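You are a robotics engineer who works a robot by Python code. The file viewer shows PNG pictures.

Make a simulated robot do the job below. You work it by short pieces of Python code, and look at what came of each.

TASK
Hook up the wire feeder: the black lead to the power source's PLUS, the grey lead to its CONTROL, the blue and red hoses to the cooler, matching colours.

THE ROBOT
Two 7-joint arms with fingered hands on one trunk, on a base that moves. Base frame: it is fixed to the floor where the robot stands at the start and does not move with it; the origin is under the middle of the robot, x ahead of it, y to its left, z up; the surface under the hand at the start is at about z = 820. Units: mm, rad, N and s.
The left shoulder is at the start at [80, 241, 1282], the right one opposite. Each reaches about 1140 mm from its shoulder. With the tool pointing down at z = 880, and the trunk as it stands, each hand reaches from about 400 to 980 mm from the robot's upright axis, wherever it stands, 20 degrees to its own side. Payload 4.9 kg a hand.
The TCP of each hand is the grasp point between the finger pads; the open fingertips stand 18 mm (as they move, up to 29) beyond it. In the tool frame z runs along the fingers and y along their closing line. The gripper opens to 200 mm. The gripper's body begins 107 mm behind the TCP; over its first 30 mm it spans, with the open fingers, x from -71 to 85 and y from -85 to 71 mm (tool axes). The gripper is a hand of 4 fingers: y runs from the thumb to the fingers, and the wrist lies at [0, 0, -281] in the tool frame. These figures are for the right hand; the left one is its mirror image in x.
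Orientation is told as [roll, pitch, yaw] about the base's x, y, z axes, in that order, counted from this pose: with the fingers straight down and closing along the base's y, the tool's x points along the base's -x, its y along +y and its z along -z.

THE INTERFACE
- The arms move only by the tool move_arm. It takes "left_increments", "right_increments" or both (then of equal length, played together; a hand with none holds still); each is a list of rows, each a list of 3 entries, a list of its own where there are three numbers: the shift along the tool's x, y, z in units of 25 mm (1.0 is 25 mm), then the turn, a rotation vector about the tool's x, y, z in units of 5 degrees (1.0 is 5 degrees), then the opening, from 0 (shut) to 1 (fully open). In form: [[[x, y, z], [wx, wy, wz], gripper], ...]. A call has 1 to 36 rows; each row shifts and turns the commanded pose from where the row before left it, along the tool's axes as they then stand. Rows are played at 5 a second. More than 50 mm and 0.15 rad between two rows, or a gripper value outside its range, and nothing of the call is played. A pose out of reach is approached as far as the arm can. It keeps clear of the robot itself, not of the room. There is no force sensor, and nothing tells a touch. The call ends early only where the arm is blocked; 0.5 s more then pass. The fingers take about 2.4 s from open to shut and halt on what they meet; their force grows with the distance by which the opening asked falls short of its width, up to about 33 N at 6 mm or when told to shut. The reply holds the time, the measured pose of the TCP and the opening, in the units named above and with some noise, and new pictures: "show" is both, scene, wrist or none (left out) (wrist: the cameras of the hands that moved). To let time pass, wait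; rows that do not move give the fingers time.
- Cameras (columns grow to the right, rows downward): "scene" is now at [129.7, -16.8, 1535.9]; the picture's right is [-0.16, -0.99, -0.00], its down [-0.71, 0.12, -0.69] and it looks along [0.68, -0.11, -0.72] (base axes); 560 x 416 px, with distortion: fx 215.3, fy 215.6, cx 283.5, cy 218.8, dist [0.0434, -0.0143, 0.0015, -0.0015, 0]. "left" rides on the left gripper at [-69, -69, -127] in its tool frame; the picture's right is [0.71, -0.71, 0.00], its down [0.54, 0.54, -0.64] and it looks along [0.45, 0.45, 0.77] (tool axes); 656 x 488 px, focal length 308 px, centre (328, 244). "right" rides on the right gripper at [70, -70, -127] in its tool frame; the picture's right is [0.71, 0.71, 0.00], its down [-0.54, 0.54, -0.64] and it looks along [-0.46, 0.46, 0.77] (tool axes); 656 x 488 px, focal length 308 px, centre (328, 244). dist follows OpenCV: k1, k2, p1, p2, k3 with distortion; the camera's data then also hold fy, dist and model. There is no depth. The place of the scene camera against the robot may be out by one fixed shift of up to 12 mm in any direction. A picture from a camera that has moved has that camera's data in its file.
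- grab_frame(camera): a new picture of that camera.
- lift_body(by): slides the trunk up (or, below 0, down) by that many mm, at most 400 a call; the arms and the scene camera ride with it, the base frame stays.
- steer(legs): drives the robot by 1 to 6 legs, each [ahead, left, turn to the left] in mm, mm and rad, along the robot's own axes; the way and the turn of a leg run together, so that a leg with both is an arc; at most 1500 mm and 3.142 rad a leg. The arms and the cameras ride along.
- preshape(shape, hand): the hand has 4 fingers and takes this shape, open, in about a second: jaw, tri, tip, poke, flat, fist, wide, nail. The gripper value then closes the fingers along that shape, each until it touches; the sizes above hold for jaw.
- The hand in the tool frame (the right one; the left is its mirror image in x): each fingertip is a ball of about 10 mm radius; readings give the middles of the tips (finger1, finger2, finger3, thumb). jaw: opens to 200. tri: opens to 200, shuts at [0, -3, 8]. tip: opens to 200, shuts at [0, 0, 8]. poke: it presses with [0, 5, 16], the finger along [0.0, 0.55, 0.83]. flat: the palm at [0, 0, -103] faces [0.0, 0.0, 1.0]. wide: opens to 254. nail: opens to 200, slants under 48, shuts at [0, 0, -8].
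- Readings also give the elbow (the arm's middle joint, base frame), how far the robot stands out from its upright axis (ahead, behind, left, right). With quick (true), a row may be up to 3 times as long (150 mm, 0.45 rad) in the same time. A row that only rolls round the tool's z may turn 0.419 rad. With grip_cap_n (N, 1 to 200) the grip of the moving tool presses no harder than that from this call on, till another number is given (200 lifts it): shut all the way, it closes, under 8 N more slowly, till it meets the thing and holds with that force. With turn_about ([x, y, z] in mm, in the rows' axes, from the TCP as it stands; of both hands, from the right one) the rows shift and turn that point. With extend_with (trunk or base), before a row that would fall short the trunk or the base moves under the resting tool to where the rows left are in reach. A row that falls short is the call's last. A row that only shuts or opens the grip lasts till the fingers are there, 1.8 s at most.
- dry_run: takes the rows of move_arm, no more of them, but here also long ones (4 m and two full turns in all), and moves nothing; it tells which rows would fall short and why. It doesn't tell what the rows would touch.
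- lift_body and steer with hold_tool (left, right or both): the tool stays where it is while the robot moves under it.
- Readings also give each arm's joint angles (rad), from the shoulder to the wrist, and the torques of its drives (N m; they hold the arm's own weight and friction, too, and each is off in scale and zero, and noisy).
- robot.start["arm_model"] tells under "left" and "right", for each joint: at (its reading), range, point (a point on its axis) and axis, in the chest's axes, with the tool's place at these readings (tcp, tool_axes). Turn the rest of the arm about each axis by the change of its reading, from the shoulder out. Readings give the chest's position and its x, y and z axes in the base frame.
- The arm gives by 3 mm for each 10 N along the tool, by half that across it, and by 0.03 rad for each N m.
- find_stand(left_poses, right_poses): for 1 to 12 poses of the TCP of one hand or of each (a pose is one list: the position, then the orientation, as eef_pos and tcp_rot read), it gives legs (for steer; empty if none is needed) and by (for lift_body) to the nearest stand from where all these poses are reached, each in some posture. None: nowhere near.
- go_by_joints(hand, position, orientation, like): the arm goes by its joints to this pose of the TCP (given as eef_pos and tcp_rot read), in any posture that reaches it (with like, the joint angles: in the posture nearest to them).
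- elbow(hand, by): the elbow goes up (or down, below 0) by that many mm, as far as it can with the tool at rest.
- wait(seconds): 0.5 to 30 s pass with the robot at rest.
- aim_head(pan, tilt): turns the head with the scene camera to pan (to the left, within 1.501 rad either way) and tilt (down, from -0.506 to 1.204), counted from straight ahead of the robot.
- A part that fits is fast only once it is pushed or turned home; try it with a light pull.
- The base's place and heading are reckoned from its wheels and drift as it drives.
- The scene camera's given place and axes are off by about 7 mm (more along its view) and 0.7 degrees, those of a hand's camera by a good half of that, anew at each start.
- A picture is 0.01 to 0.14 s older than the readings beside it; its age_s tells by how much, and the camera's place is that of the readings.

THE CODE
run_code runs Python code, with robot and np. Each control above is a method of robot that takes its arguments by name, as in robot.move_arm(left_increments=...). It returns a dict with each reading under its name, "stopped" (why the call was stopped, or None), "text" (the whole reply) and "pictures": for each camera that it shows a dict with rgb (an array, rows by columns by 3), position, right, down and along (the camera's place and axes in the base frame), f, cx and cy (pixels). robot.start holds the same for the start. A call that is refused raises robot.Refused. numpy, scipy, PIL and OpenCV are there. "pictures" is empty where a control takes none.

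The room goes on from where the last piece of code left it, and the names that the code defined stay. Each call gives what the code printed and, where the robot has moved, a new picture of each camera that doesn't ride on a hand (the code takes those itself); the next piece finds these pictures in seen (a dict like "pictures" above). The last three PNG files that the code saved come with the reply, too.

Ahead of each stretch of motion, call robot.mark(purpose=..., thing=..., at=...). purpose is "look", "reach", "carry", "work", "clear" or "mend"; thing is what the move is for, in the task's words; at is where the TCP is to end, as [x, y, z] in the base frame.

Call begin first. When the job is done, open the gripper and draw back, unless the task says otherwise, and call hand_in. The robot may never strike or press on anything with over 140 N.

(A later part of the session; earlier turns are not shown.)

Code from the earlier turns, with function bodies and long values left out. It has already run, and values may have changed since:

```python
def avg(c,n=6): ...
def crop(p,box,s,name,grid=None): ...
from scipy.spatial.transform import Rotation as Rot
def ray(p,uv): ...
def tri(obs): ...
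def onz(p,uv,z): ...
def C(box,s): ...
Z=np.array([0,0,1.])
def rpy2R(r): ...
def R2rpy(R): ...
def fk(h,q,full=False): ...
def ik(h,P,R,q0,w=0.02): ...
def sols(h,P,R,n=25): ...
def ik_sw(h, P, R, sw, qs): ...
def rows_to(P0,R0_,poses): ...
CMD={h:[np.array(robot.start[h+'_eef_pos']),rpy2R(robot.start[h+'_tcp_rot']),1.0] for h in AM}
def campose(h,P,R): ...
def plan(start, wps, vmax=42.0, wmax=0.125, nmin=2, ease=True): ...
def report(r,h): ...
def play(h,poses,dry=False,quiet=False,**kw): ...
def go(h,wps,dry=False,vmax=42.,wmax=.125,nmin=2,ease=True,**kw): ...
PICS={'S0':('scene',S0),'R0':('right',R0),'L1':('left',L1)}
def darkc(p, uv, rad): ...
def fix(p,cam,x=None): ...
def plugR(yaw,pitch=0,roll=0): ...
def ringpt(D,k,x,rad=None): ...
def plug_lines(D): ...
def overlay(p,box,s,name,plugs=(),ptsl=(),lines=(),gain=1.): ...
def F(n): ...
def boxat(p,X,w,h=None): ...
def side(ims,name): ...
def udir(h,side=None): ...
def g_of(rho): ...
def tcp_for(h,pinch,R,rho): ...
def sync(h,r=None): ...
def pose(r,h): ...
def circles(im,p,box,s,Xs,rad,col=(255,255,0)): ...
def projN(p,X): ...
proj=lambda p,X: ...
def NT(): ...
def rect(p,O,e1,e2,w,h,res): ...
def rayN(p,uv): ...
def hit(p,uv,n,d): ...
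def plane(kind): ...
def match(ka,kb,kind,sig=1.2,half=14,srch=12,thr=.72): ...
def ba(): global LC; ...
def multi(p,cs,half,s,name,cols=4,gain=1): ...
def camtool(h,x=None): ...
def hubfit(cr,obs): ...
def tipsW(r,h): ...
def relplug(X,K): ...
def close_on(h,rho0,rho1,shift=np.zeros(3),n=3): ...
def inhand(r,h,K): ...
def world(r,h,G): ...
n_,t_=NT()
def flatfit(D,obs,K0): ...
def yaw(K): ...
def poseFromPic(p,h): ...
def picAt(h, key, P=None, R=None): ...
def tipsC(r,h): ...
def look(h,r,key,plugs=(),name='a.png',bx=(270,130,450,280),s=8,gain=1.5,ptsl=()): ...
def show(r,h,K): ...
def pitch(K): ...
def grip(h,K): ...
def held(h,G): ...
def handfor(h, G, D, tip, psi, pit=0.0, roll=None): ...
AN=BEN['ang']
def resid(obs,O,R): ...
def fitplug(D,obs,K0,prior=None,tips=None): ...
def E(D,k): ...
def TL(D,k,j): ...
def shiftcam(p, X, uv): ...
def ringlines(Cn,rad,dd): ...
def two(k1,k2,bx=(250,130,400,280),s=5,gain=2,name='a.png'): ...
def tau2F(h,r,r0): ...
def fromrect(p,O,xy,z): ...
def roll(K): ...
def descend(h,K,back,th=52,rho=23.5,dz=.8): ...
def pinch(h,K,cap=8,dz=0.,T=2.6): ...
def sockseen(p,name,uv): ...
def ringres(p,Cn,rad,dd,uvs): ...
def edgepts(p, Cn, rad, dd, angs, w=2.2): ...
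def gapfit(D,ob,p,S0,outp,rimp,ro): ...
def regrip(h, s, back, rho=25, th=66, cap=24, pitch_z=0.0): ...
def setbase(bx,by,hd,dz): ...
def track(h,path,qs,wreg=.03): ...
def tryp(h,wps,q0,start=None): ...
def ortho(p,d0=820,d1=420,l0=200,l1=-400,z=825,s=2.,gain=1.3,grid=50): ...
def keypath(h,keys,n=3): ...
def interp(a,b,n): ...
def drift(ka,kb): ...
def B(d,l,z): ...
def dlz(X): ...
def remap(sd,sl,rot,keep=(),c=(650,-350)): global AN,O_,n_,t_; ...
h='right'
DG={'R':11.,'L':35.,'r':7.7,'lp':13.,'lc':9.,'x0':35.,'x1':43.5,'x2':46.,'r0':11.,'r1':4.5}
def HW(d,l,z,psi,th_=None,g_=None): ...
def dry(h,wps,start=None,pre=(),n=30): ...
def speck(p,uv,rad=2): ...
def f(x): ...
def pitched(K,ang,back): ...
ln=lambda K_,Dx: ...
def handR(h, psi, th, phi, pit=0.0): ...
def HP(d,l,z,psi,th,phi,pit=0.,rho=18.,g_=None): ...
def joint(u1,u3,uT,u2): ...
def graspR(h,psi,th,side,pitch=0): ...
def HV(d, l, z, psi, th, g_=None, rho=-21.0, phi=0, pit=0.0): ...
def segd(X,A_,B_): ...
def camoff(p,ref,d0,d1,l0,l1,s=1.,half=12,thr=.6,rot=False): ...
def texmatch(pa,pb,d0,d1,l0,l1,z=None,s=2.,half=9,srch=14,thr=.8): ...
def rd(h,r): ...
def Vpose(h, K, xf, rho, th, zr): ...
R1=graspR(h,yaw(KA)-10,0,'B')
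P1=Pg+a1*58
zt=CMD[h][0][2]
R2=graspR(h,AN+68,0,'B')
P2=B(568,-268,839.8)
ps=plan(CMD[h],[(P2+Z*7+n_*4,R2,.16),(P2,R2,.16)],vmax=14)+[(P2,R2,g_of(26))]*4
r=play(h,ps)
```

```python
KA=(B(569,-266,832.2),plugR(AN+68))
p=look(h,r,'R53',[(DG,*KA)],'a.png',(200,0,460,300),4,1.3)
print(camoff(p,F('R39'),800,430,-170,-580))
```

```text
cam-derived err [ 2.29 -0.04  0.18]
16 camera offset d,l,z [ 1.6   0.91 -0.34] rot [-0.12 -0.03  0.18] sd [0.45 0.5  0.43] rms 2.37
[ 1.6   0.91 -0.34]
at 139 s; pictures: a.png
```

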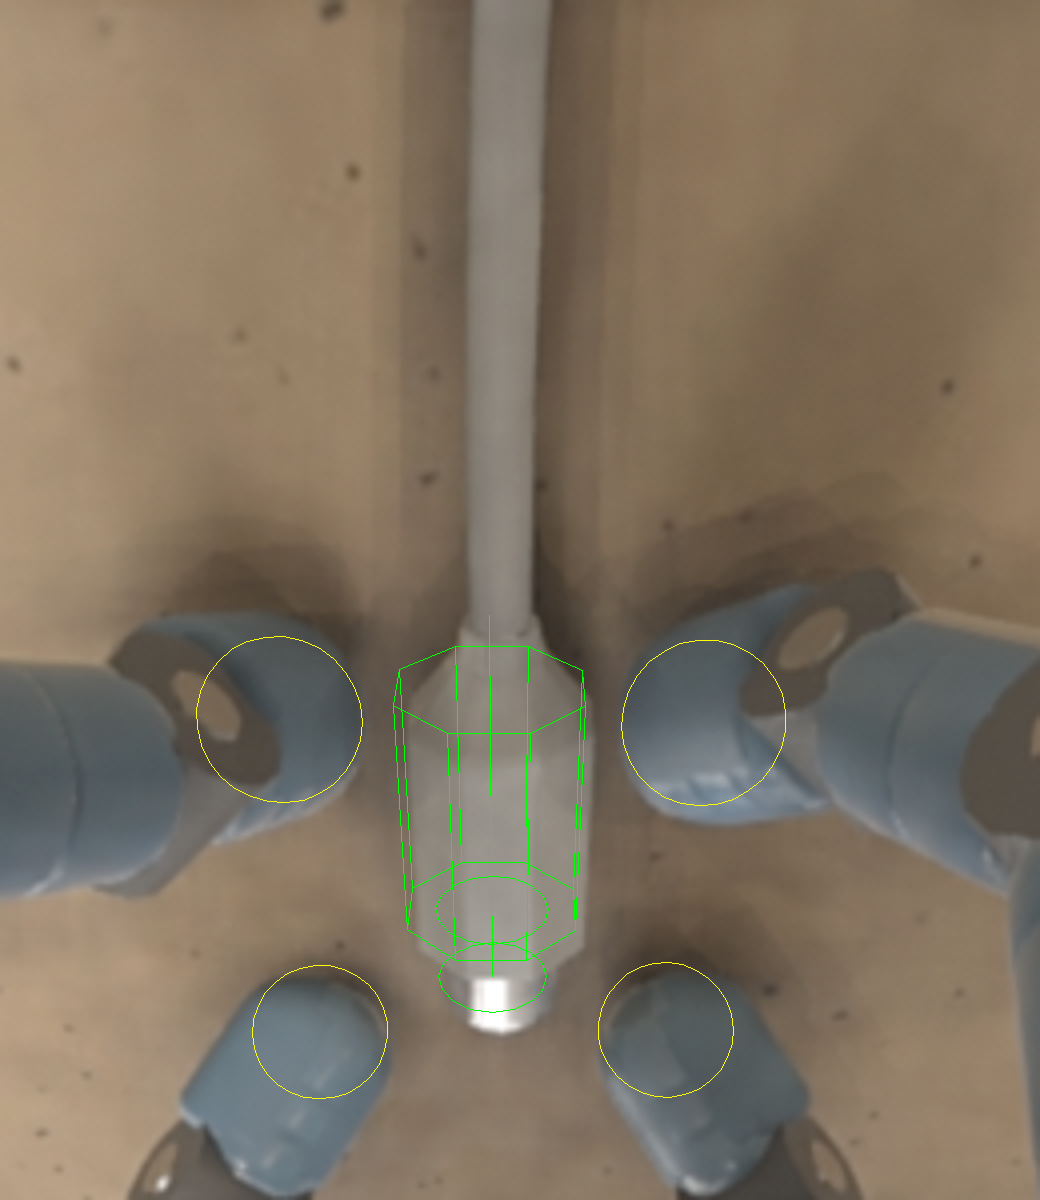

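```python
c=C((200,0,460,300),4)
ob=[(p,E(DG,1),c(593,745)),(p,E(DG,1),c(585,920)),(p,E(DG,6),c(406,745)),(p,E(DG,6),c(417,920)),(p,ringpt(DG,2,-33),c(590,698),.8),(p,ringpt(DG,5,-33),c(411,698),.8),(p,ringpt(DG,1,0),c(583,945),.8),(p,np.array([0,0,11.2]),c(499,977),.6),(p,np.array([-45,0,4.]),c(500,637),.8),(p,np.array([-33,0,11.2]),c(500,760),.8),(p,np.array([12,0,7.]),c(498,1032),.8)]
KA=fitplug(DG,ob,KA,prior=[8,8,3,8,4,8]);print(dlz(KA[0]),roll(KA))
for ref in ('R46','R51'):
    pr={'R46':fix(PICS['R46'][1],'right'),'R51':fix(PICS['R51'][1],'right')}[ref];camoff(p,pr,720,430,-200,-480,s=2.,half=12,thr=.75);camoff(pr,F('R39'),800,430,-170,-580)
overlay(p,(270,120,380,280),7,'a.png',[(DG,*KA)],lines=ln(KA,DG),gain=1.3)
```

```text
fit d [ 4.27  1.11 -1.13 -0.38 -0.33  0.  ] sd [0.6  0.18 0.75 1.21 0.93 0.32] res [ 0.1  0.7 -0.5  0.1 -0.2 -0.3 -0.1 -0.4 -0.2  1.4  0.6  1.3 -0.1 -0.5 -0.1  0.1  0.8 -1.8] yaw,pitch 81.1 0.3
[ 569.57 -261.62  831.07] -0.381978910825328
14 camera offset d,l,z [ 0.51 -0.18  0.07] rot [-0.04  0.    0.15] sd [0.52 0.47 0.38] rms 0.33
93 camera offset d,l,z [ 1.67  1.37 -0.4 ] rot [-0.08  0.12  0.07] sd [0.35 0.35 0.19] rms 0.97
3 camera offset d,l,z [ 2.3  -0.04 -1.93] rot [-0.   -0.    0.01] sd [0.97 0.53 1.2 ] rms 0.08
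52 camera offset d,l,z [1.23 0.74 1.06] rot [-0.04  0.1   0.16] sd [0.47 0.43 0.21] rms 1.4
at 139 s; pictures: a.png
```

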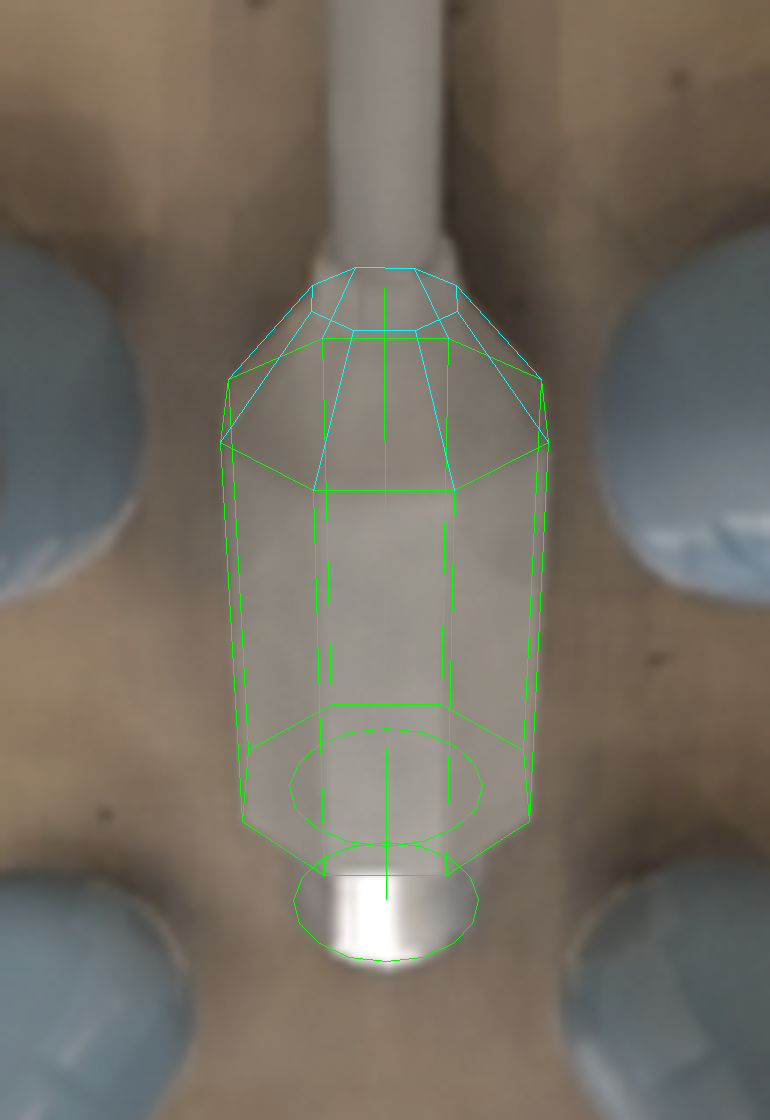

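```python
KA=(KA[0]-KA[1][:,0]*.7+Z*.95,plugR(yaw(KA)))
Pv,Rv,g=Vpose(h,KA,-22,24.5,7.5,831.7)
robot.mark(purpose='reach',thing='grey lead',at=Pv.round().tolist())
a=KA[1][:,0];Pm_=Pv+a*26+Z*1.
r=go(h,[(Pm_,graspR(h,yaw(KA),3.5,'B'),g),(Pv,Rv,g)],vmax=16);show(r,h,KA)
```

```text
right t 140.1 stopped None pos [ 605.4 -171.8  841.4] err [ 2.21  0.48 -1.43] rot err deg [-0.13  0.01  0.07] w 51.6
  q [0.316, 1.382, -2.307, 1.929, 0.956, -0.887, -0.072] elbow [726.5, -520.9, 1366.5] chest z 1477.6
  tips [[35.6, -0.6, 8.0], [0.5, 35.0, 8.0], [-35.0, 0.3, 8.1], [-0.1, -34.1, 6.9]]
140.1 w 51.6 [[-71.7, 24.7, -0.5], [-22.1, 25.1, 6.1], [-21.5, -24.5, 6.0], [-70.3, -24.2, 0.8]] [[35.6, -0.6, 8.0], [0.5, 35.0, 8.0], [-35.0, 0.3, 8.1], [-0.1, -34.1, 6.9]] err [ 2.2  0.5 -1.4]
at 140 s; pictures: scene
```

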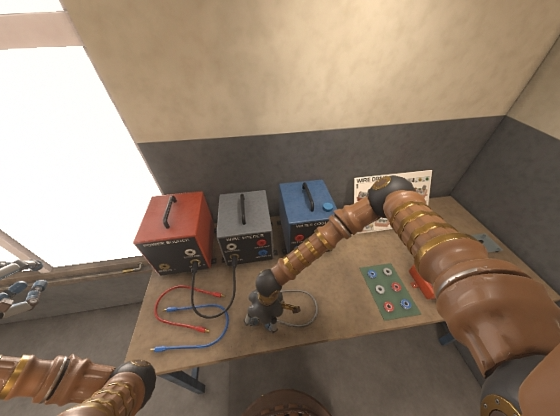

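```python
p=look(h,r,'R54',[(DG,*KA)],'a.png',(220,100,440,330),5,1.3)
pr=fix(PICS['R46'][1],'right');camoff(p,pr,720,430,-200,-480,s=2.,half=12,thr=.75);camoff(p,F('R39'),800,430,-170,-580)
```

```text
cam-derived err [ 0.7  -0.81  0.11]
11 camera offset d,l,z [ 0.56 -0.82 -0.02] rot [-0.04  0.01  0.11] sd [0.42 0.35 0.55] rms 0.23
19 camera offset d,l,z [ 2.12  0.67 -0.03] rot [-0.18  0.09  0.02] sd [0.4  0.39 0.43] rms 1.39
at 140 s; pictures: a.png
```

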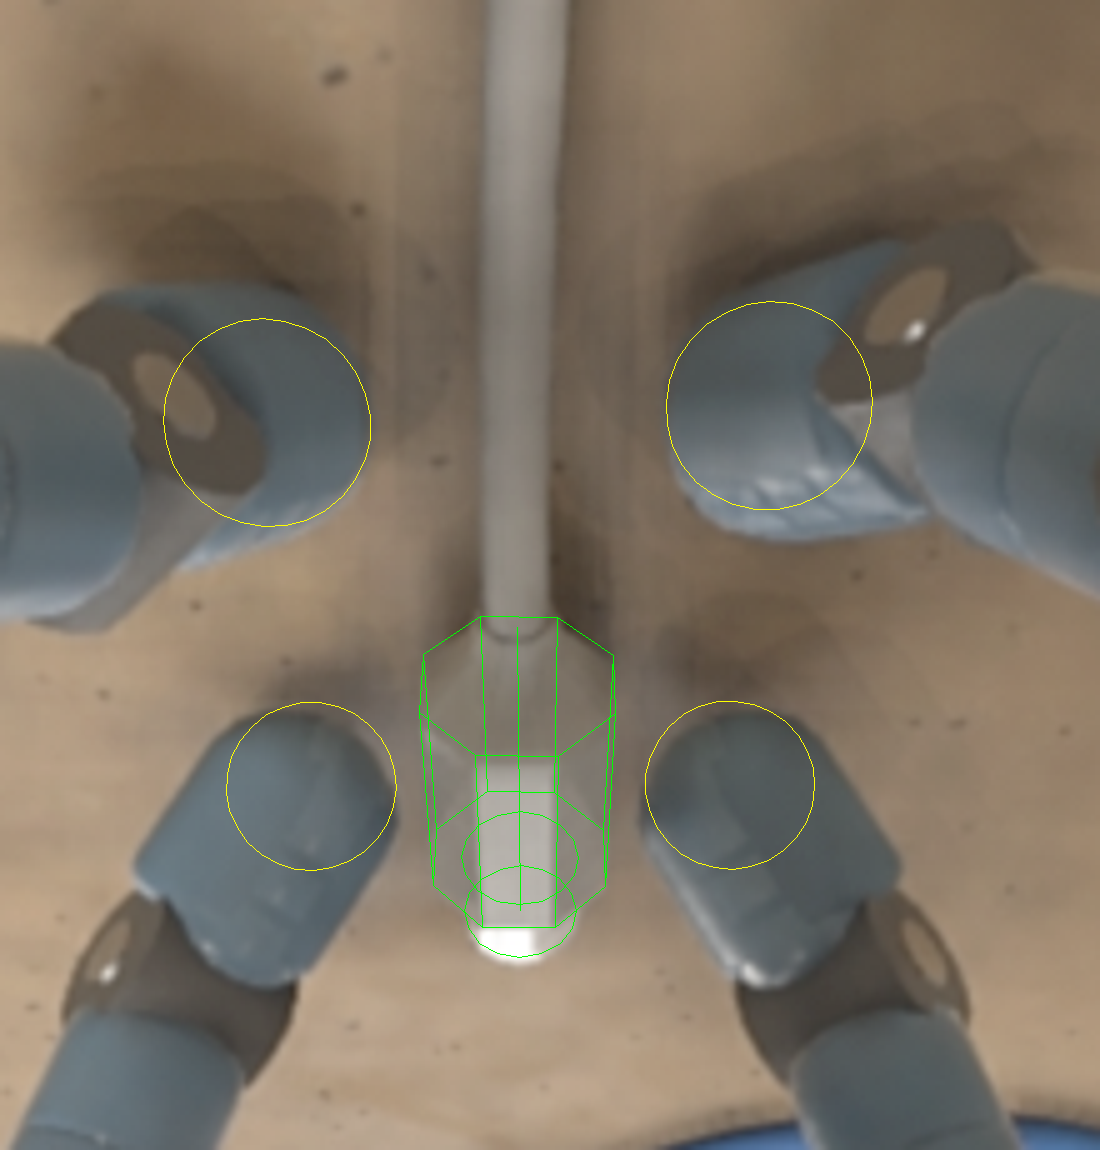

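```python
P0=CMD[h][0]-Z*.8
r=play(h,[(P0,Rv,0.)]*9,grip_cap_n=14);show(r,h,KA)
```

```text
right t 142.6 stopped None pos [ 604.9 -173.2  842.5] err [ 1.71 -0.92  0.47] rot err deg [-0.09  0.04  0.08] w 12.0
  q [0.316, 1.381, -2.307, 1.927, 0.955, -0.885, -0.073] elbow [725.1, -522.2, 1362.4] chest z 1477.5
  tips [[15.2, 2.3, 7.8], [4.0, 14.7, 2.1], [-12.5, -3.1, 1.7], [0.2, -11.3, 7.7]]
142.6 w 12.0 [[-55.4, 12.4, 1.1], [-39.6, 13.2, 8.9], [-40.5, -11.0, 9.2], [-54.4, -7.8, 1.3]] [[15.2, 2.3, 7.8], [4.0, 14.7, 2.1], [-12.5, -3.1, 1.7], [0.2, -11.3, 7.7]] err [ 1.7 -0.9  0.5]
at 143 s; pictures: scene
```

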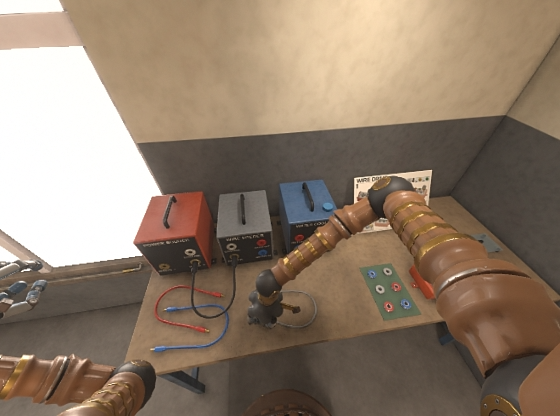

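```python
p=look(h,r,'R55',[(DG,*KA)],'a.png',(250,130,410,310),7,1.3)
```

```text
cam-derived err [ 1.93  0.6  -0.28]
at 143 s; pictures: a.png
```

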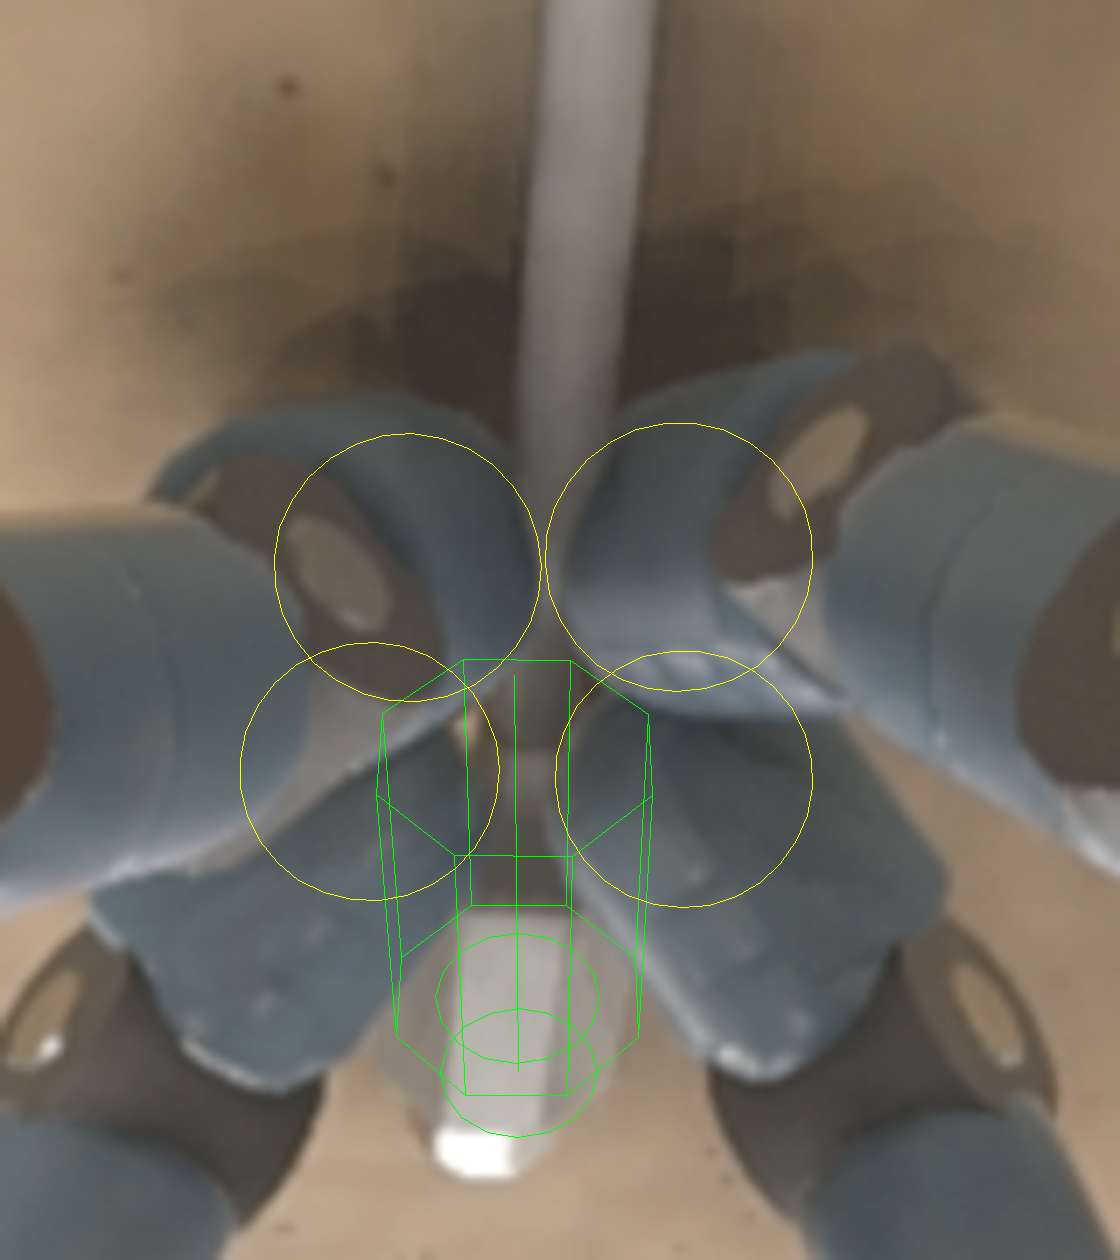

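```python
KB=(B(652,-305,832.2),plugR(AN+86));a=KB[1][:,0]
Rb=graspR(h,yaw(KB),0,'B');Pl=tcp_for(h,KB[0]-a*34+Z*40,Rb,27);P0=CMD[h][0];g=g_of(27)
robot.mark(purpose='mend',thing='grey lead',at=(Pl-Z*40).round().tolist())
ps=[(P0+Z*.5,Rv,g),(P0+Z*1.5,Rv,g),(P0+Z*3,Rv,g)];ps+=plan(ps[-1],[(P0+Z*32+n_*6,Rv,g),(Pl,Rb,g)],vmax=30)
r=play(h,ps)
```

```text
right t 145.8 stopped None pos [ 701.3 -152.6  880. ] err [-0.53  2.63 -0.2 ] rot err deg [ 0.    0.   -0.05] w 56.9
  q [0.236, 1.478, -2.232, 1.703, 1.351, -0.934, -0.714] elbow [731.5, -487.0, 1415.4] chest z 1482.3
  tips [[38.0, -0.2, 8.0], [-0.2, 36.7, 8.2], [-37.7, 0.3, 8.2], [-0.3, -37.7, 7.8]]
at 146 s; pictures: scene
```

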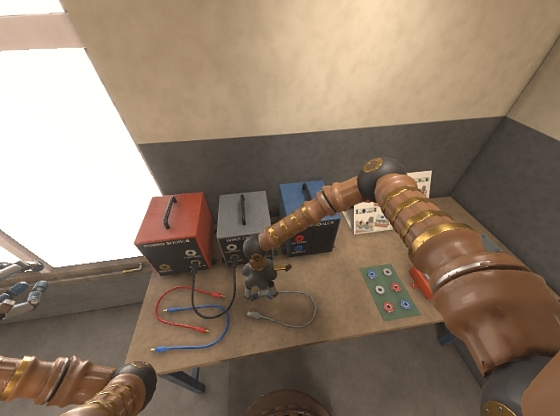

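```python
p=look(h,r,'R56',[(DG,*KB)],'a.png',(220,60,440,290),5,1.3)
camoff(p,F('R39'),800,430,-170,-580);crop(PICS['R56'][1],(0,0,656,488),1.6,'b.png')
```

```text
cam-derived err [-0.59  1.53  0.32]
53 camera offset d,l,z [0.59 2.81 0.39] rot [-0.03  0.05 -0.04] sd [0.4  0.36 0.25] rms 1.24
at 146 s; pictures: a.png, b.png
```

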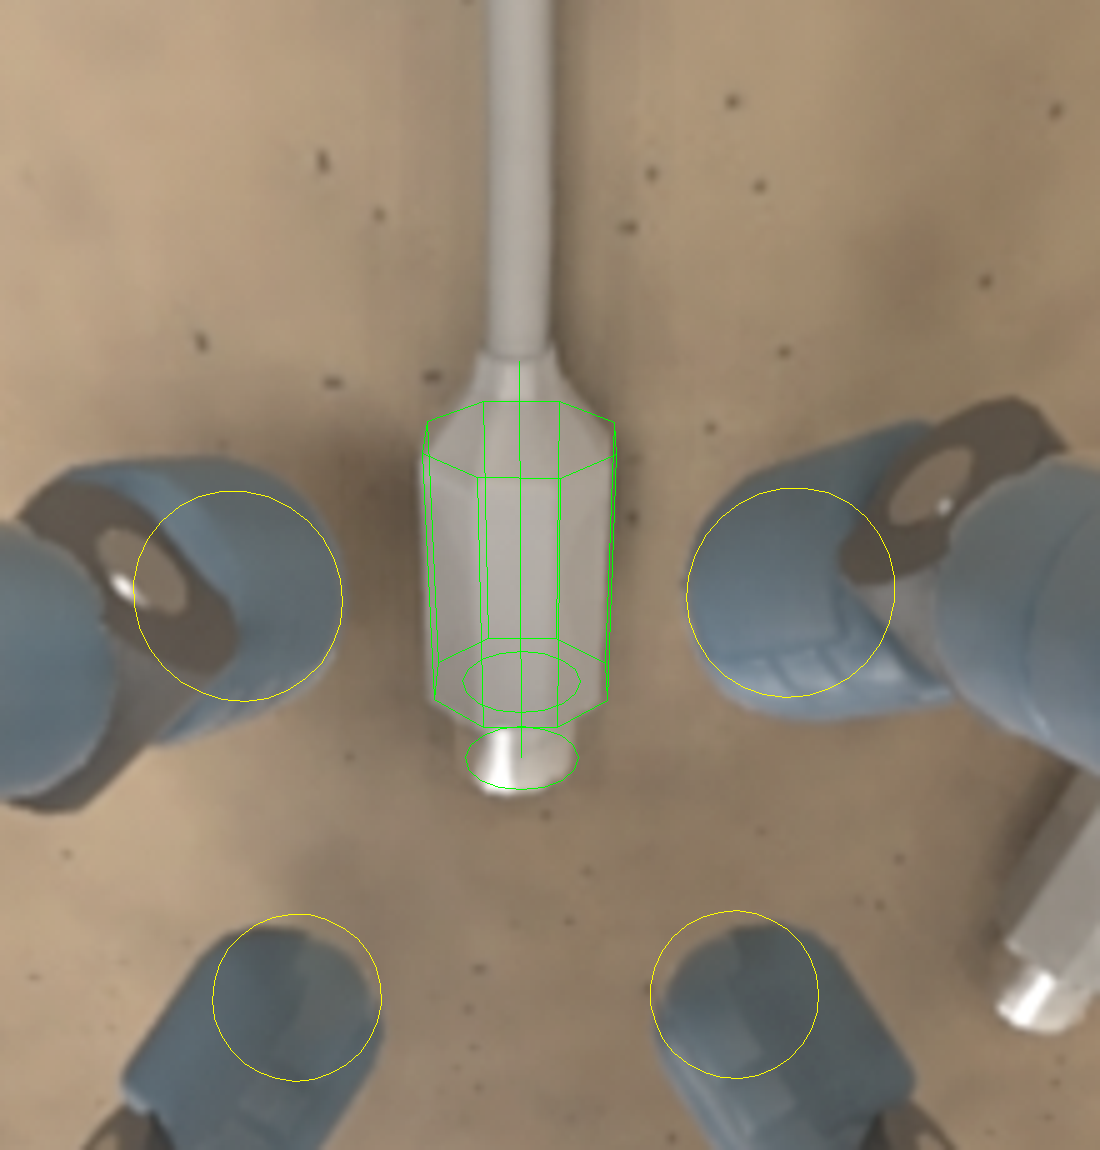

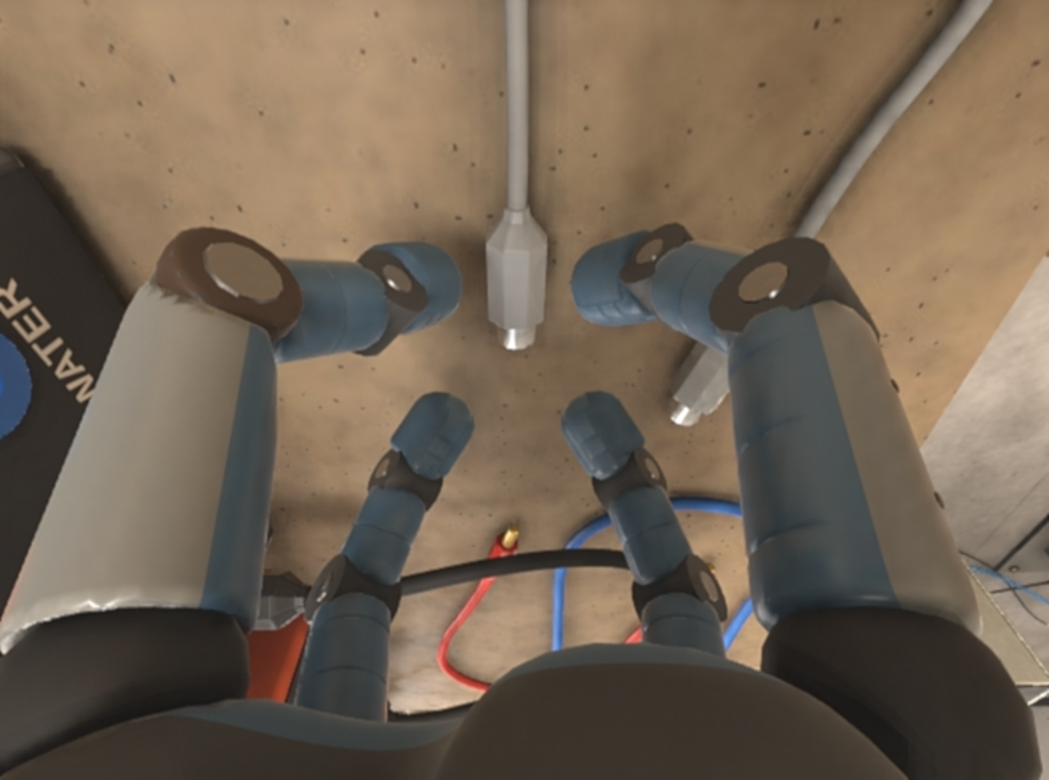

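```python
KB=(KB[0]-KB[1][:,1]*.4+KB[1][:,0]*.3,KB[1]);a=KB[1][:,0]
Rb=graspR(h,yaw(KB),2.5,'B');pin=KB[0]-a*29.3;pin[2]=831.7;Pg=tcp_for(h,pin,Rb,24.5);g=g_of(25)
def HY(d,l,z,psi,pit=0.,phi=0.,g_=.16,hh='right'):
    return (B(d,l,z),Rot.from_euler('ZYX',[AN+psi,-pit,phi],degrees=True).as_matrix()@graspR(hh,0,2.5,'B'),g_)
pres=[HY(655,-325,880,75),HY(670,-420,950,35,-4),HY(630,-490,985,-15,-10)]
later=[HY(680,-400,1010,-10),HY(715,-260,1010,-10),HY(640,-330,870,-30,-20)]
dry('right',[(Pg,Rb,g)]+pres+later,n=36)
def HL(d,l,z,psi,th,g_=None,hh='left',sd='R'): return (B(d,l,z),graspR(hh,AN+psi,th,sd),CMD[hh][2] if g_ is None else g_)
CMD['left'][2]=g_of(24)
lw=[HL(640,60,1090,-10,48),HL(560,-200,960,8,44),HL(550,-262,850,18,42),HL(600,-200,930,10,55),HL(740,-28,972,0,66),HL(790,-28,972,0,66)]
ps=dry('left',lw,n=36);o=track('left',[x[:2] for x in ps],np.array(r['left_joint angles']))
for x,y in list(zip(o,ps))[1::3]: print('  ',x[0].round(2),round(x[1],2),round(x[2],1),dlz(x[3]).round(),dlz(y[0]-y[1][:,2]*281).round())
```

```text
26 ['every row is in reach']
26 ['every row is in reach']
   [ 0.69  0.18  0.26  2.26  0.77 -1.83  0.13] 0.18 0.1 [ 256.   -1. 1048.] [ 421.  249. 1336.]
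   [ 0.66 -0.03  0.04  2.38  0.63 -1.69  0.21] 0.18 0.1 [ 192.  -66. 1033.] [ 438.  141. 1295.]
   [ 0.54 -0.29 -0.12  2.49  0.37 -1.49  0.32] 0.07 0.1 [  97. -134. 1040.] [ 418.   19. 1253.]
   [ 0.47 -0.54 -0.41  2.51 -0.07 -1.22  0.58] 0.05 0.1 [  -1. -190. 1079.] [ 385. -118. 1212.]
   [ 0.57 -0.73 -0.71  2.32 -0.54 -0.95  0.92] 0.25 0.0 [ -48. -255. 1126.] [ 366. -247. 1146.]
   [ 0.71 -0.79 -0.79  2.06 -0.82 -0.72  1.19] 0.36 0.0 [ -37. -302. 1146.] [ 370. -311. 1066.]
   [ 0.45 -0.62 -0.54  2.21 -0.47 -0.66  0.98] 0.35 0.0 [ -32. -204. 1097.] [ 383. -209. 1092.]
   [ 0.2  -0.44 -0.12  2.18  0.05 -0.63  0.68] 0.39 0.0 [  19. -120. 1059.] [ 431.  -82. 1089.]
   [ 0.14 -0.19  0.02  1.98  0.23 -0.66  0.54] 0.58 0.0 [ 127.  -91. 1034.] [ 533.  -28. 1086.]
at 146 s; pictures: scene
```

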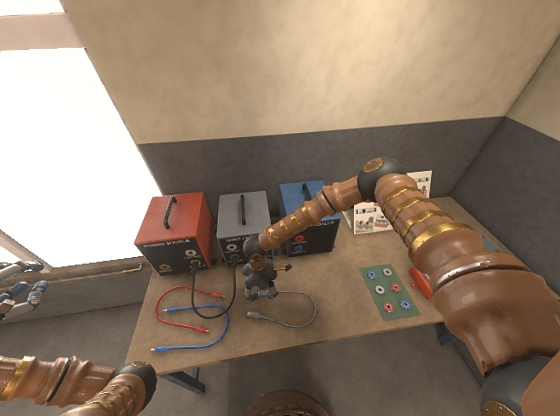

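```python
robot.mark(purpose='reach',thing='grey lead',at=Pg.round().tolist())
ps=plan(CMD[h],[(Pg+Z*18,Rb,g),(Pg+Z*2,Rb,g)],vmax=18,wmax=.08)+[(Pg,Rb,g)]*2+[(Pg,Rb,.15)]*6
r=play(h,ps,grip_cap_n=12);show(r,h,KB)
```

```text
right t 148.8 stopped None pos [ 702.5 -153.   839.1] err [ 0.61  0.07 -1.66] rot err deg [-0.21  0.09 -0.03] w 37.4
  q [0.243, 1.415, -2.26, 1.648, 1.304, -0.867, -0.733] elbow [725.8, -484.5, 1387.1] chest z 1480.6
  tips [[21.4, 1.3, 4.7], [1.4, 20.2, 4.2], [-20.1, -2.2, 3.8], [0.3, -23.5, 4.8]]
148.8 w 37.4 [[-19.2, 16.1, 3.2], [8.3, 15.3, 4.9], [7.6, -15.8, 5.3], [-21.8, -16.4, 3.0]] [[21.4, 1.3, 4.7], [1.4, 20.2, 4.2], [-20.1, -2.2, 3.8], [0.3, -23.5, 4.8]] err [ 0.6  0.1 -1.7]
at 149 s; pictures: scene
```

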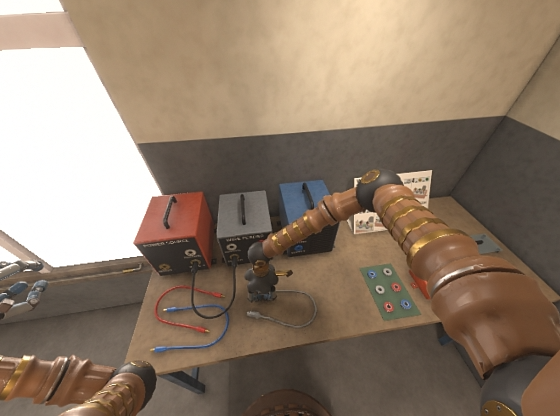

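```python
p=look(h,r,'R57',[(DG,*KB)],'a.png',(250,130,410,310),6,1.3)
```

```text
cam-derived err [-0.23  0.01  0.07]
at 149 s; pictures: a.png
```

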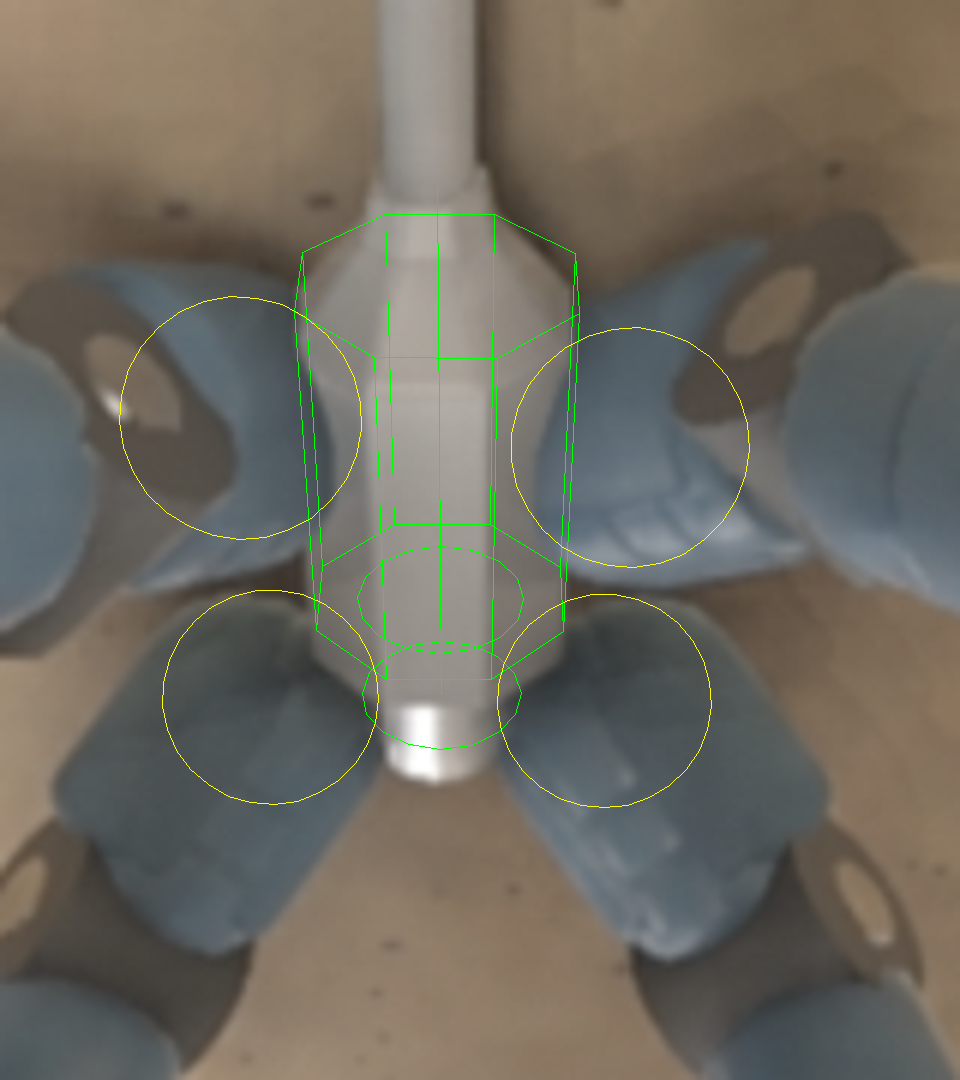

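```python
c=C((250,130,410,310),6)
camoff(p,F('R39'),800,430,-170,-580);camoff(p,fix(PICS['R46'][1],'right'),760,430,-200,-480,s=2.,half=12,thr=.75)
ob=[(p,ringpt(DG,0,-33),c(490,385),.6),(p,ringpt(DG,7,-33),c(372,385),.6),(p,ringpt(DG,0,0),c(492,706),.8),(p,ringpt(DG,7,0),c(382,706),.8),(p,ringpt(DG,1,0),c(563,658),.6),(p,ringpt(DG,6,0),c(312,658),.6),(p,ringpt(DG,2,-33),c(572,285),.8),(p,ringpt(DG,5,-33),c(297,288),.8),(p,np.array([-45,0,4.]),c(432,203),.8),(p,np.array([12,0,7.]),c(436,782),.8)]
Kx=fitplug(DG,ob,KB,prior=[8,8,8,8,8,8]);print(dlz(Kx[0]),roll(Kx));show(r,h,Kx)
p51=picAt(h,'R51',P1+Z*28,R1);c5=C((160,0,500,330),3.5)
ob=[(p51,ringpt(DG,0,-33),c5(610,697),.6),(p51,ringpt(DG,7,-33),c5(540,695),.6),(p51,np.array([0,0,11.2]),c5(578,867),.6),(p51,ringpt(DG,1,0),c5(649,840),.6),(p51,ringpt(DG,6,0),c5(504,838),.6),(p51,E(DG,1),c5(659,660)),(p51,E(DG,6),c5(492,660)),(p51,np.array([-45,0,4.]),c5(575,582),.8),(p51,np.array([12,0,7.]),c5(579,908),.8)]
K5=fitplug(DG,ob,(P1+Z*22,plugR(yaw(KA)*0+np.degrees(np.arctan2(*(R1@udir(h))[1::-1])))),prior=[8,8,8,8,8,8])
print('earlier grip',relplug(P1+Z*28+np.array([[25.2,.9,6.6],[.9,21.3,5.],[-18.5,-1.9,3.7],[.3,-24.5,6.7]])@R1.T,K5).round(1).tolist())
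side([overlay(p,(270,130,390,280),6,None,[(DG,*Kx)],gain=1.3),overlay(p51,(270,130,390,280),6,None,[(DG,*K5)],gain=1.3)],'a.png')
```

```text
30 camera offset d,l,z [0.68 1.33 0.2 ] rot [-0.2  -0.08  0.01] sd [0.42 0.37 0.34] rms 1.63
23 camera offset d,l,z [-0.04  0.06  0.24] rot [-0.15 -0.01 -0.05] sd [0.4  0.36 0.34] rms 0.24
fit d [ 2.84 -0.28  0.99 -0.19 -1.73  0.2 ] sd [0.87 0.2  0.96 0.91 0.79 0.34] res [ 0.5  0.2 -0.2  0.2 -0.7  0.4  0.4  0.4 -0.8  0.7  0.7  0.7 -0.7  0.1  0.6 -0.6 -0.2 -1.   0.5 -1.7] yaw,pitch 99.3 1.7
[ 652.9  -301.91  833.19] -0.19695109657675294
148.8 w 37.4 [[-21.9, 16.4, 3.0], [5.6, 15.5, 3.8], [4.9, -15.5, 4.1], [-24.6, -16.1, 2.7]] [[21.4, 1.3, 4.7], [1.4, 20.2, 4.2], [-20.1, -2.2, 3.8], [0.3, -23.5, 4.8]] err [ 0.6  0.1 -1.7]
fit d [ 7.05  0.91 -1.76  0.31  5.61  0.18] sd [0.83 0.22 0.96 1.12 0.67 0.3 ] res [ 0.2 -1.  -0.4 -0.2 -0.6  1.5  0.1  0.1  0.8  0.6 -0.3  0.1 -0.   0.6 -0.5 -2. ] yaw,pitch 46.7 -5.6
earlier grip [[-24.2, 17.6, -1.3], [7.1, 14.8, 3.4], [4.2, -15.3, 4.6], [-24.6, -17.9, -1.3]]
at 149 s; pictures: a.png
```

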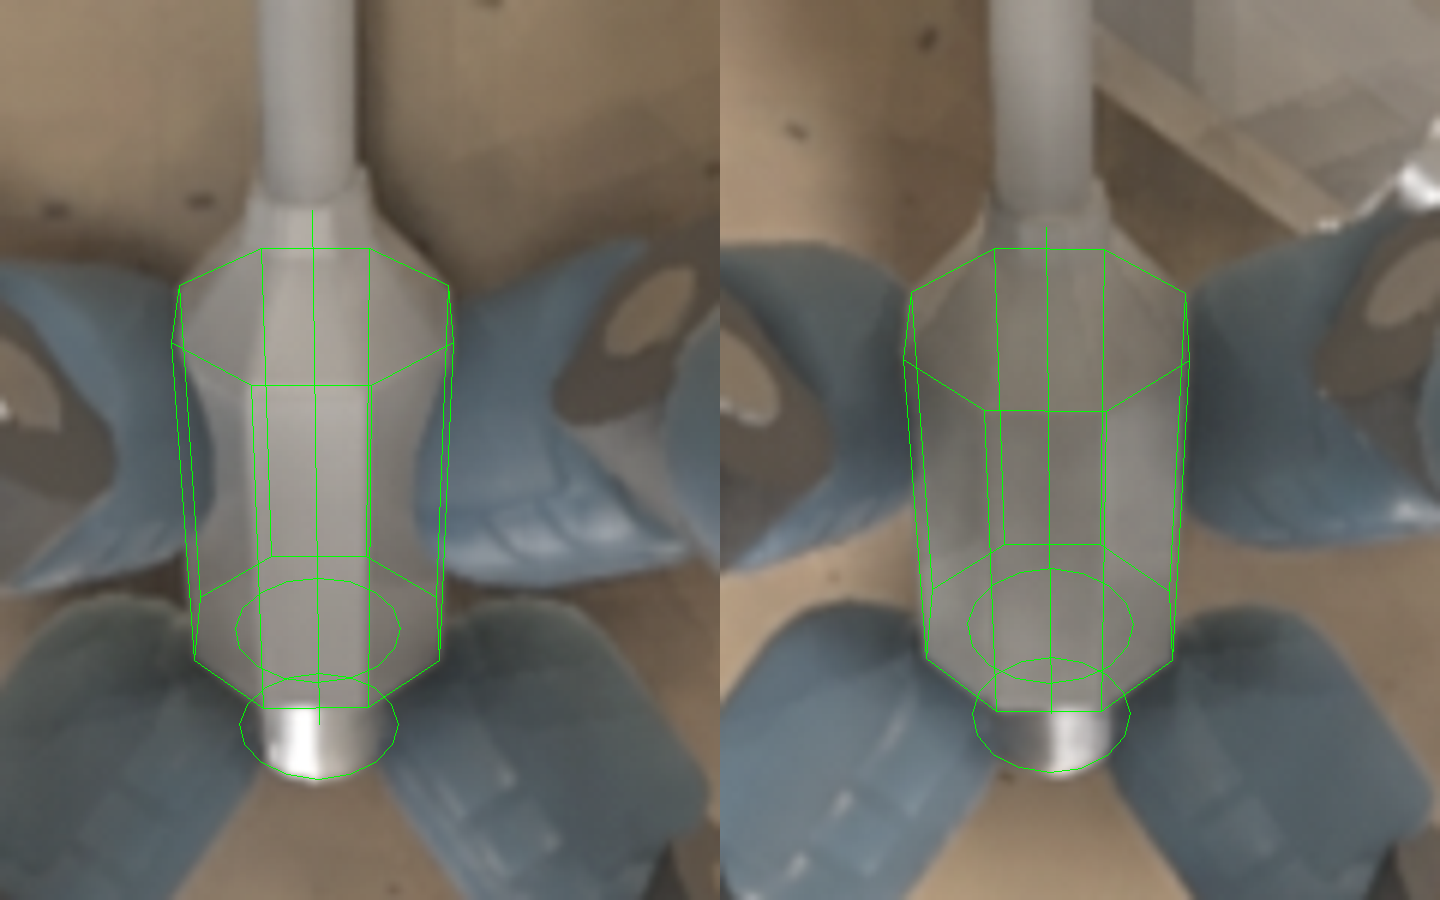

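```python
P0=CMD[h][0]-Z*1.5
r=play(h,[(P0,Rb,.165)]*5,grip_cap_n=9);show(r,h,Kx)
```

```text
right t 150.2 stopped None pos [ 701.4 -152.8  837.6] err [-0.49  0.27 -1.66] rot err deg [-0.27 -0.   -0.03] w 35.9
  q [0.241, 1.412, -2.26, 1.644, 1.302, -0.866, -0.733] elbow [724.3, -488.7, 1383.5] chest z 1480.6
  tips [[21.5, -0.2, 4.7], [1.1, 18.0, 4.2], [-19.1, -1.2, 5.5], [0.3, -23.5, 4.8]]
150.2 w 35.9 [[-23.1, 15.4, 1.5], [4.2, 13.8, 2.3], [4.9, -14.1, 0.9], [-24.6, -16.0, 1.2]] [[21.5, -0.2, 4.7], [1.1, 18.0, 4.2], [-19.1, -1.2, 5.5], [0.3, -23.5, 4.8]] err [-0.5  0.3 -1.7]
at 150 s; pictures: scene
```

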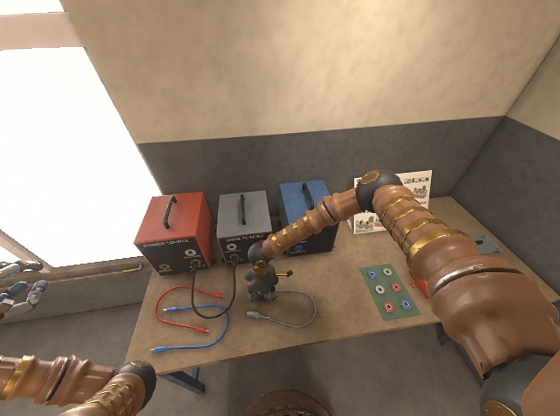

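```python
p=look(h,r,'R58',[(DG,*Kx)],'a.png',(250,130,410,310),6,1.3)
```

```text
cam-derived err [ 0.23  0.23 -0.33]
at 150 s; pictures: a.png
```

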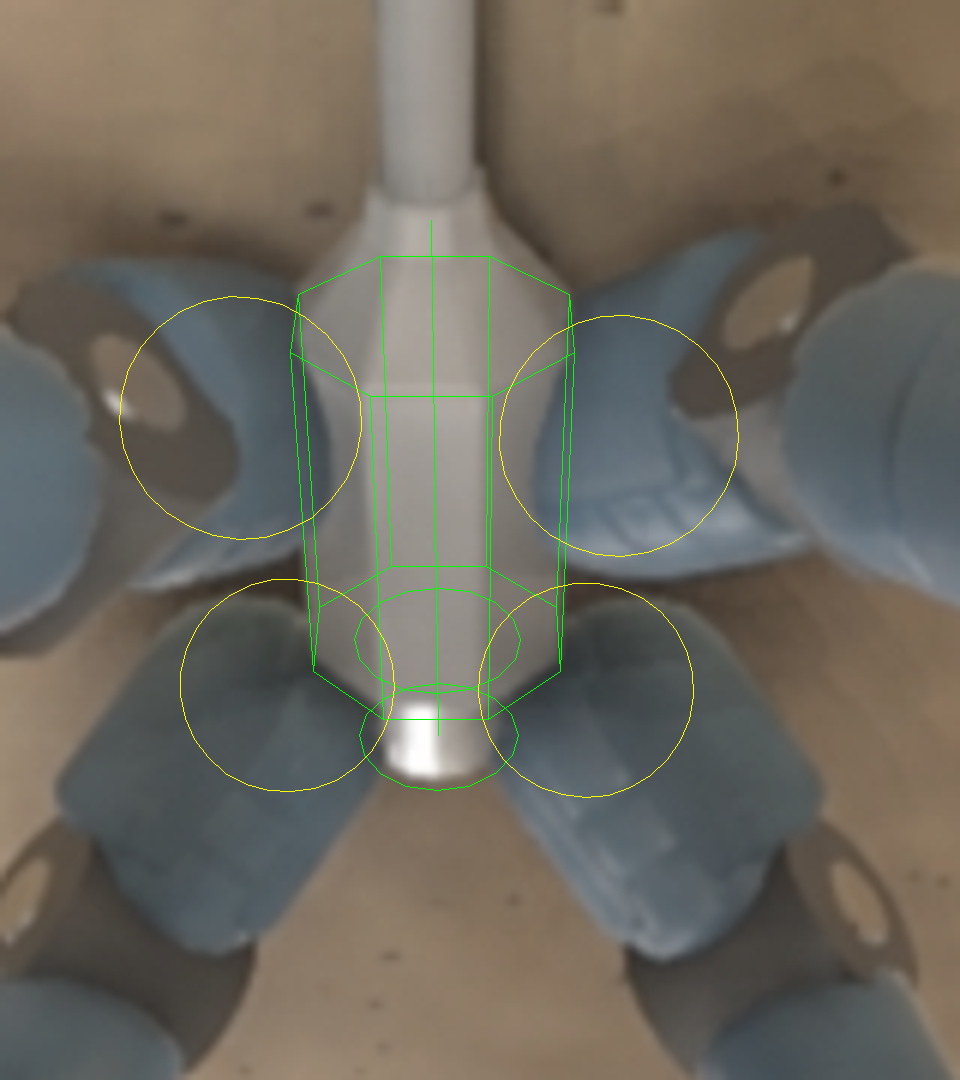

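```python
KB=(B(652.9,-302.6,832.2),plugR(99.3));a=KB[1][:,0]
Rb=graspR(h,yaw(KB),17,'B');pin=KB[0]-a*24;pin[2]=831.4;Pg=tcp_for(h,pin,Rb,24);g=g_of(24.5);P0,R0=CMD[h][0].copy(),CMD[h][1]
robot.mark(purpose='mend',thing='grey lead',at=Pg.round().tolist())
ps=[(P0+Z*.7,R0,g),(P0+Z*1.5,R0,g),(P0+Z*2.5,R0,g),(P0+Z*3,R0,g)];ps+=plan(ps[-1],[(Pg+Z*.5,Rb,g)],vmax=14,wmax=.11)+[(Pg,Rb,g)]
r=play(h,ps);show(r,h,KB)
```

```text
right t 153.3 stopped None pos [ 703.  -148.8  846.7] err [1.4  0.32 0.63] rot err deg [-0.38 -0.2  -0.05] w 50.3
  q [0.408, 1.379, -2.253, 1.717, 1.218, -0.656, -0.799] elbow [721.3, -559.0, 1372.3] chest z 1480.9
  tips [[34.2, 0.0, 8.3], [0.1, 34.2, 8.2], [-34.5, -0.2, 7.6], [-0.3, -34.0, 7.5]]
153.3 w 50.3 [[-24.1, 24.2, -1.1], [22.1, 24.3, 13.1], [22.0, -24.5, 13.7], [-24.0, -24.3, -0.3]] [[34.2, 0.0, 8.3], [0.1, 34.2, 8.2], [-34.5, -0.2, 7.6], [-0.3, -34.0, 7.5]] err [1.4 0.3 0.6]
at 153 s; pictures: scene
```

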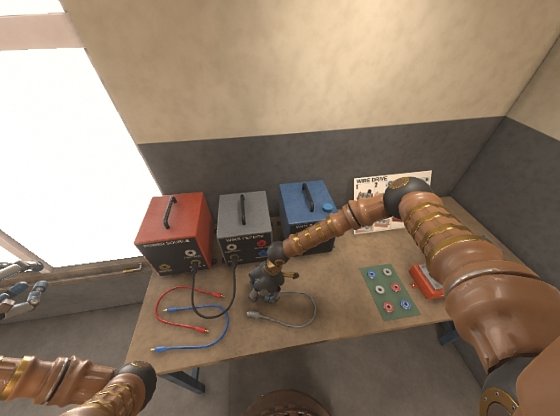

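```python
p=look(h,r,'R59',[(DG,*KB)],'a.png',(250,130,410,310),6,1.3)
camoff(p,fix(PICS['R46'][1],'right'),760,430,-200,-480,s=2.,half=12,thr=.75)
```

```text
cam-derived err [ 1.38 -0.64  2.08]
25 camera offset d,l,z [1.17 0.32 1.82] rot [-0.38 -0.1   0.04] sd [0.38 0.28 0.35] rms 0.43
at 153 s; pictures: a.png
```

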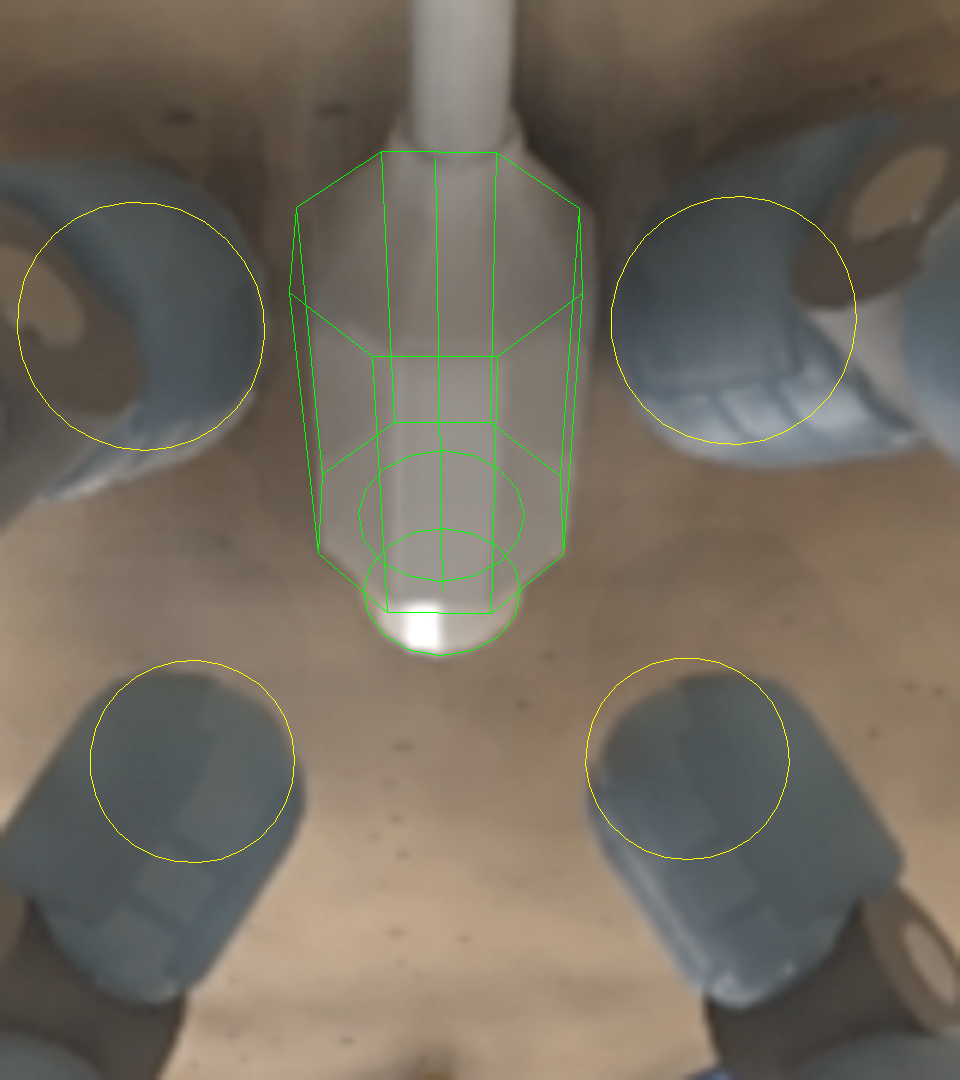

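```python
CMD[h][0]=CMD[h][0]+Z*1.2
KB=(KB[0],plugR(96.7));a=KB[1][:,0];Rb=graspR(h,yaw(KB),17,'B');pin=KB[0]-a*24;pin[2]=831.5;Pg=tcp_for(h,pin,Rb,24)
r=play(h,[(Pg,Rb,g)]*2+[(Pg,Rb,.16)]*6,grip_cap_n=10);show(r,h,KB)
```

```text
right t 155.2 stopped None pos [ 702.2 -148.5  843.6] err [ 0.76  0.64 -2.57] rot err deg [-0.21  0.04  0.03] w 35.4
  q [0.415, 1.363, -2.248, 1.719, 1.183, -0.663, -0.74] elbow [719.5, -563.4, 1366.3] chest z 1480.9
  tips [[24.7, 4.2, 7.8], [0.1, 18.7, 2.5], [-19.3, -0.2, 4.8], [-0.1, -24.7, 6.6]]
155.2 w 35.4 [[-15.0, 20.4, 2.3], [9.9, 13.3, 15.4], [10.9, -13.8, 13.3], [-18.1, -17.5, 2.6]] [[24.7, 4.2, 7.8], [0.1, 18.7, 2.5], [-19.3, -0.2, 4.8], [-0.1, -24.7, 6.6]] err [ 0.8  0.6 -2.6]
at 155 s; pictures: scene
```

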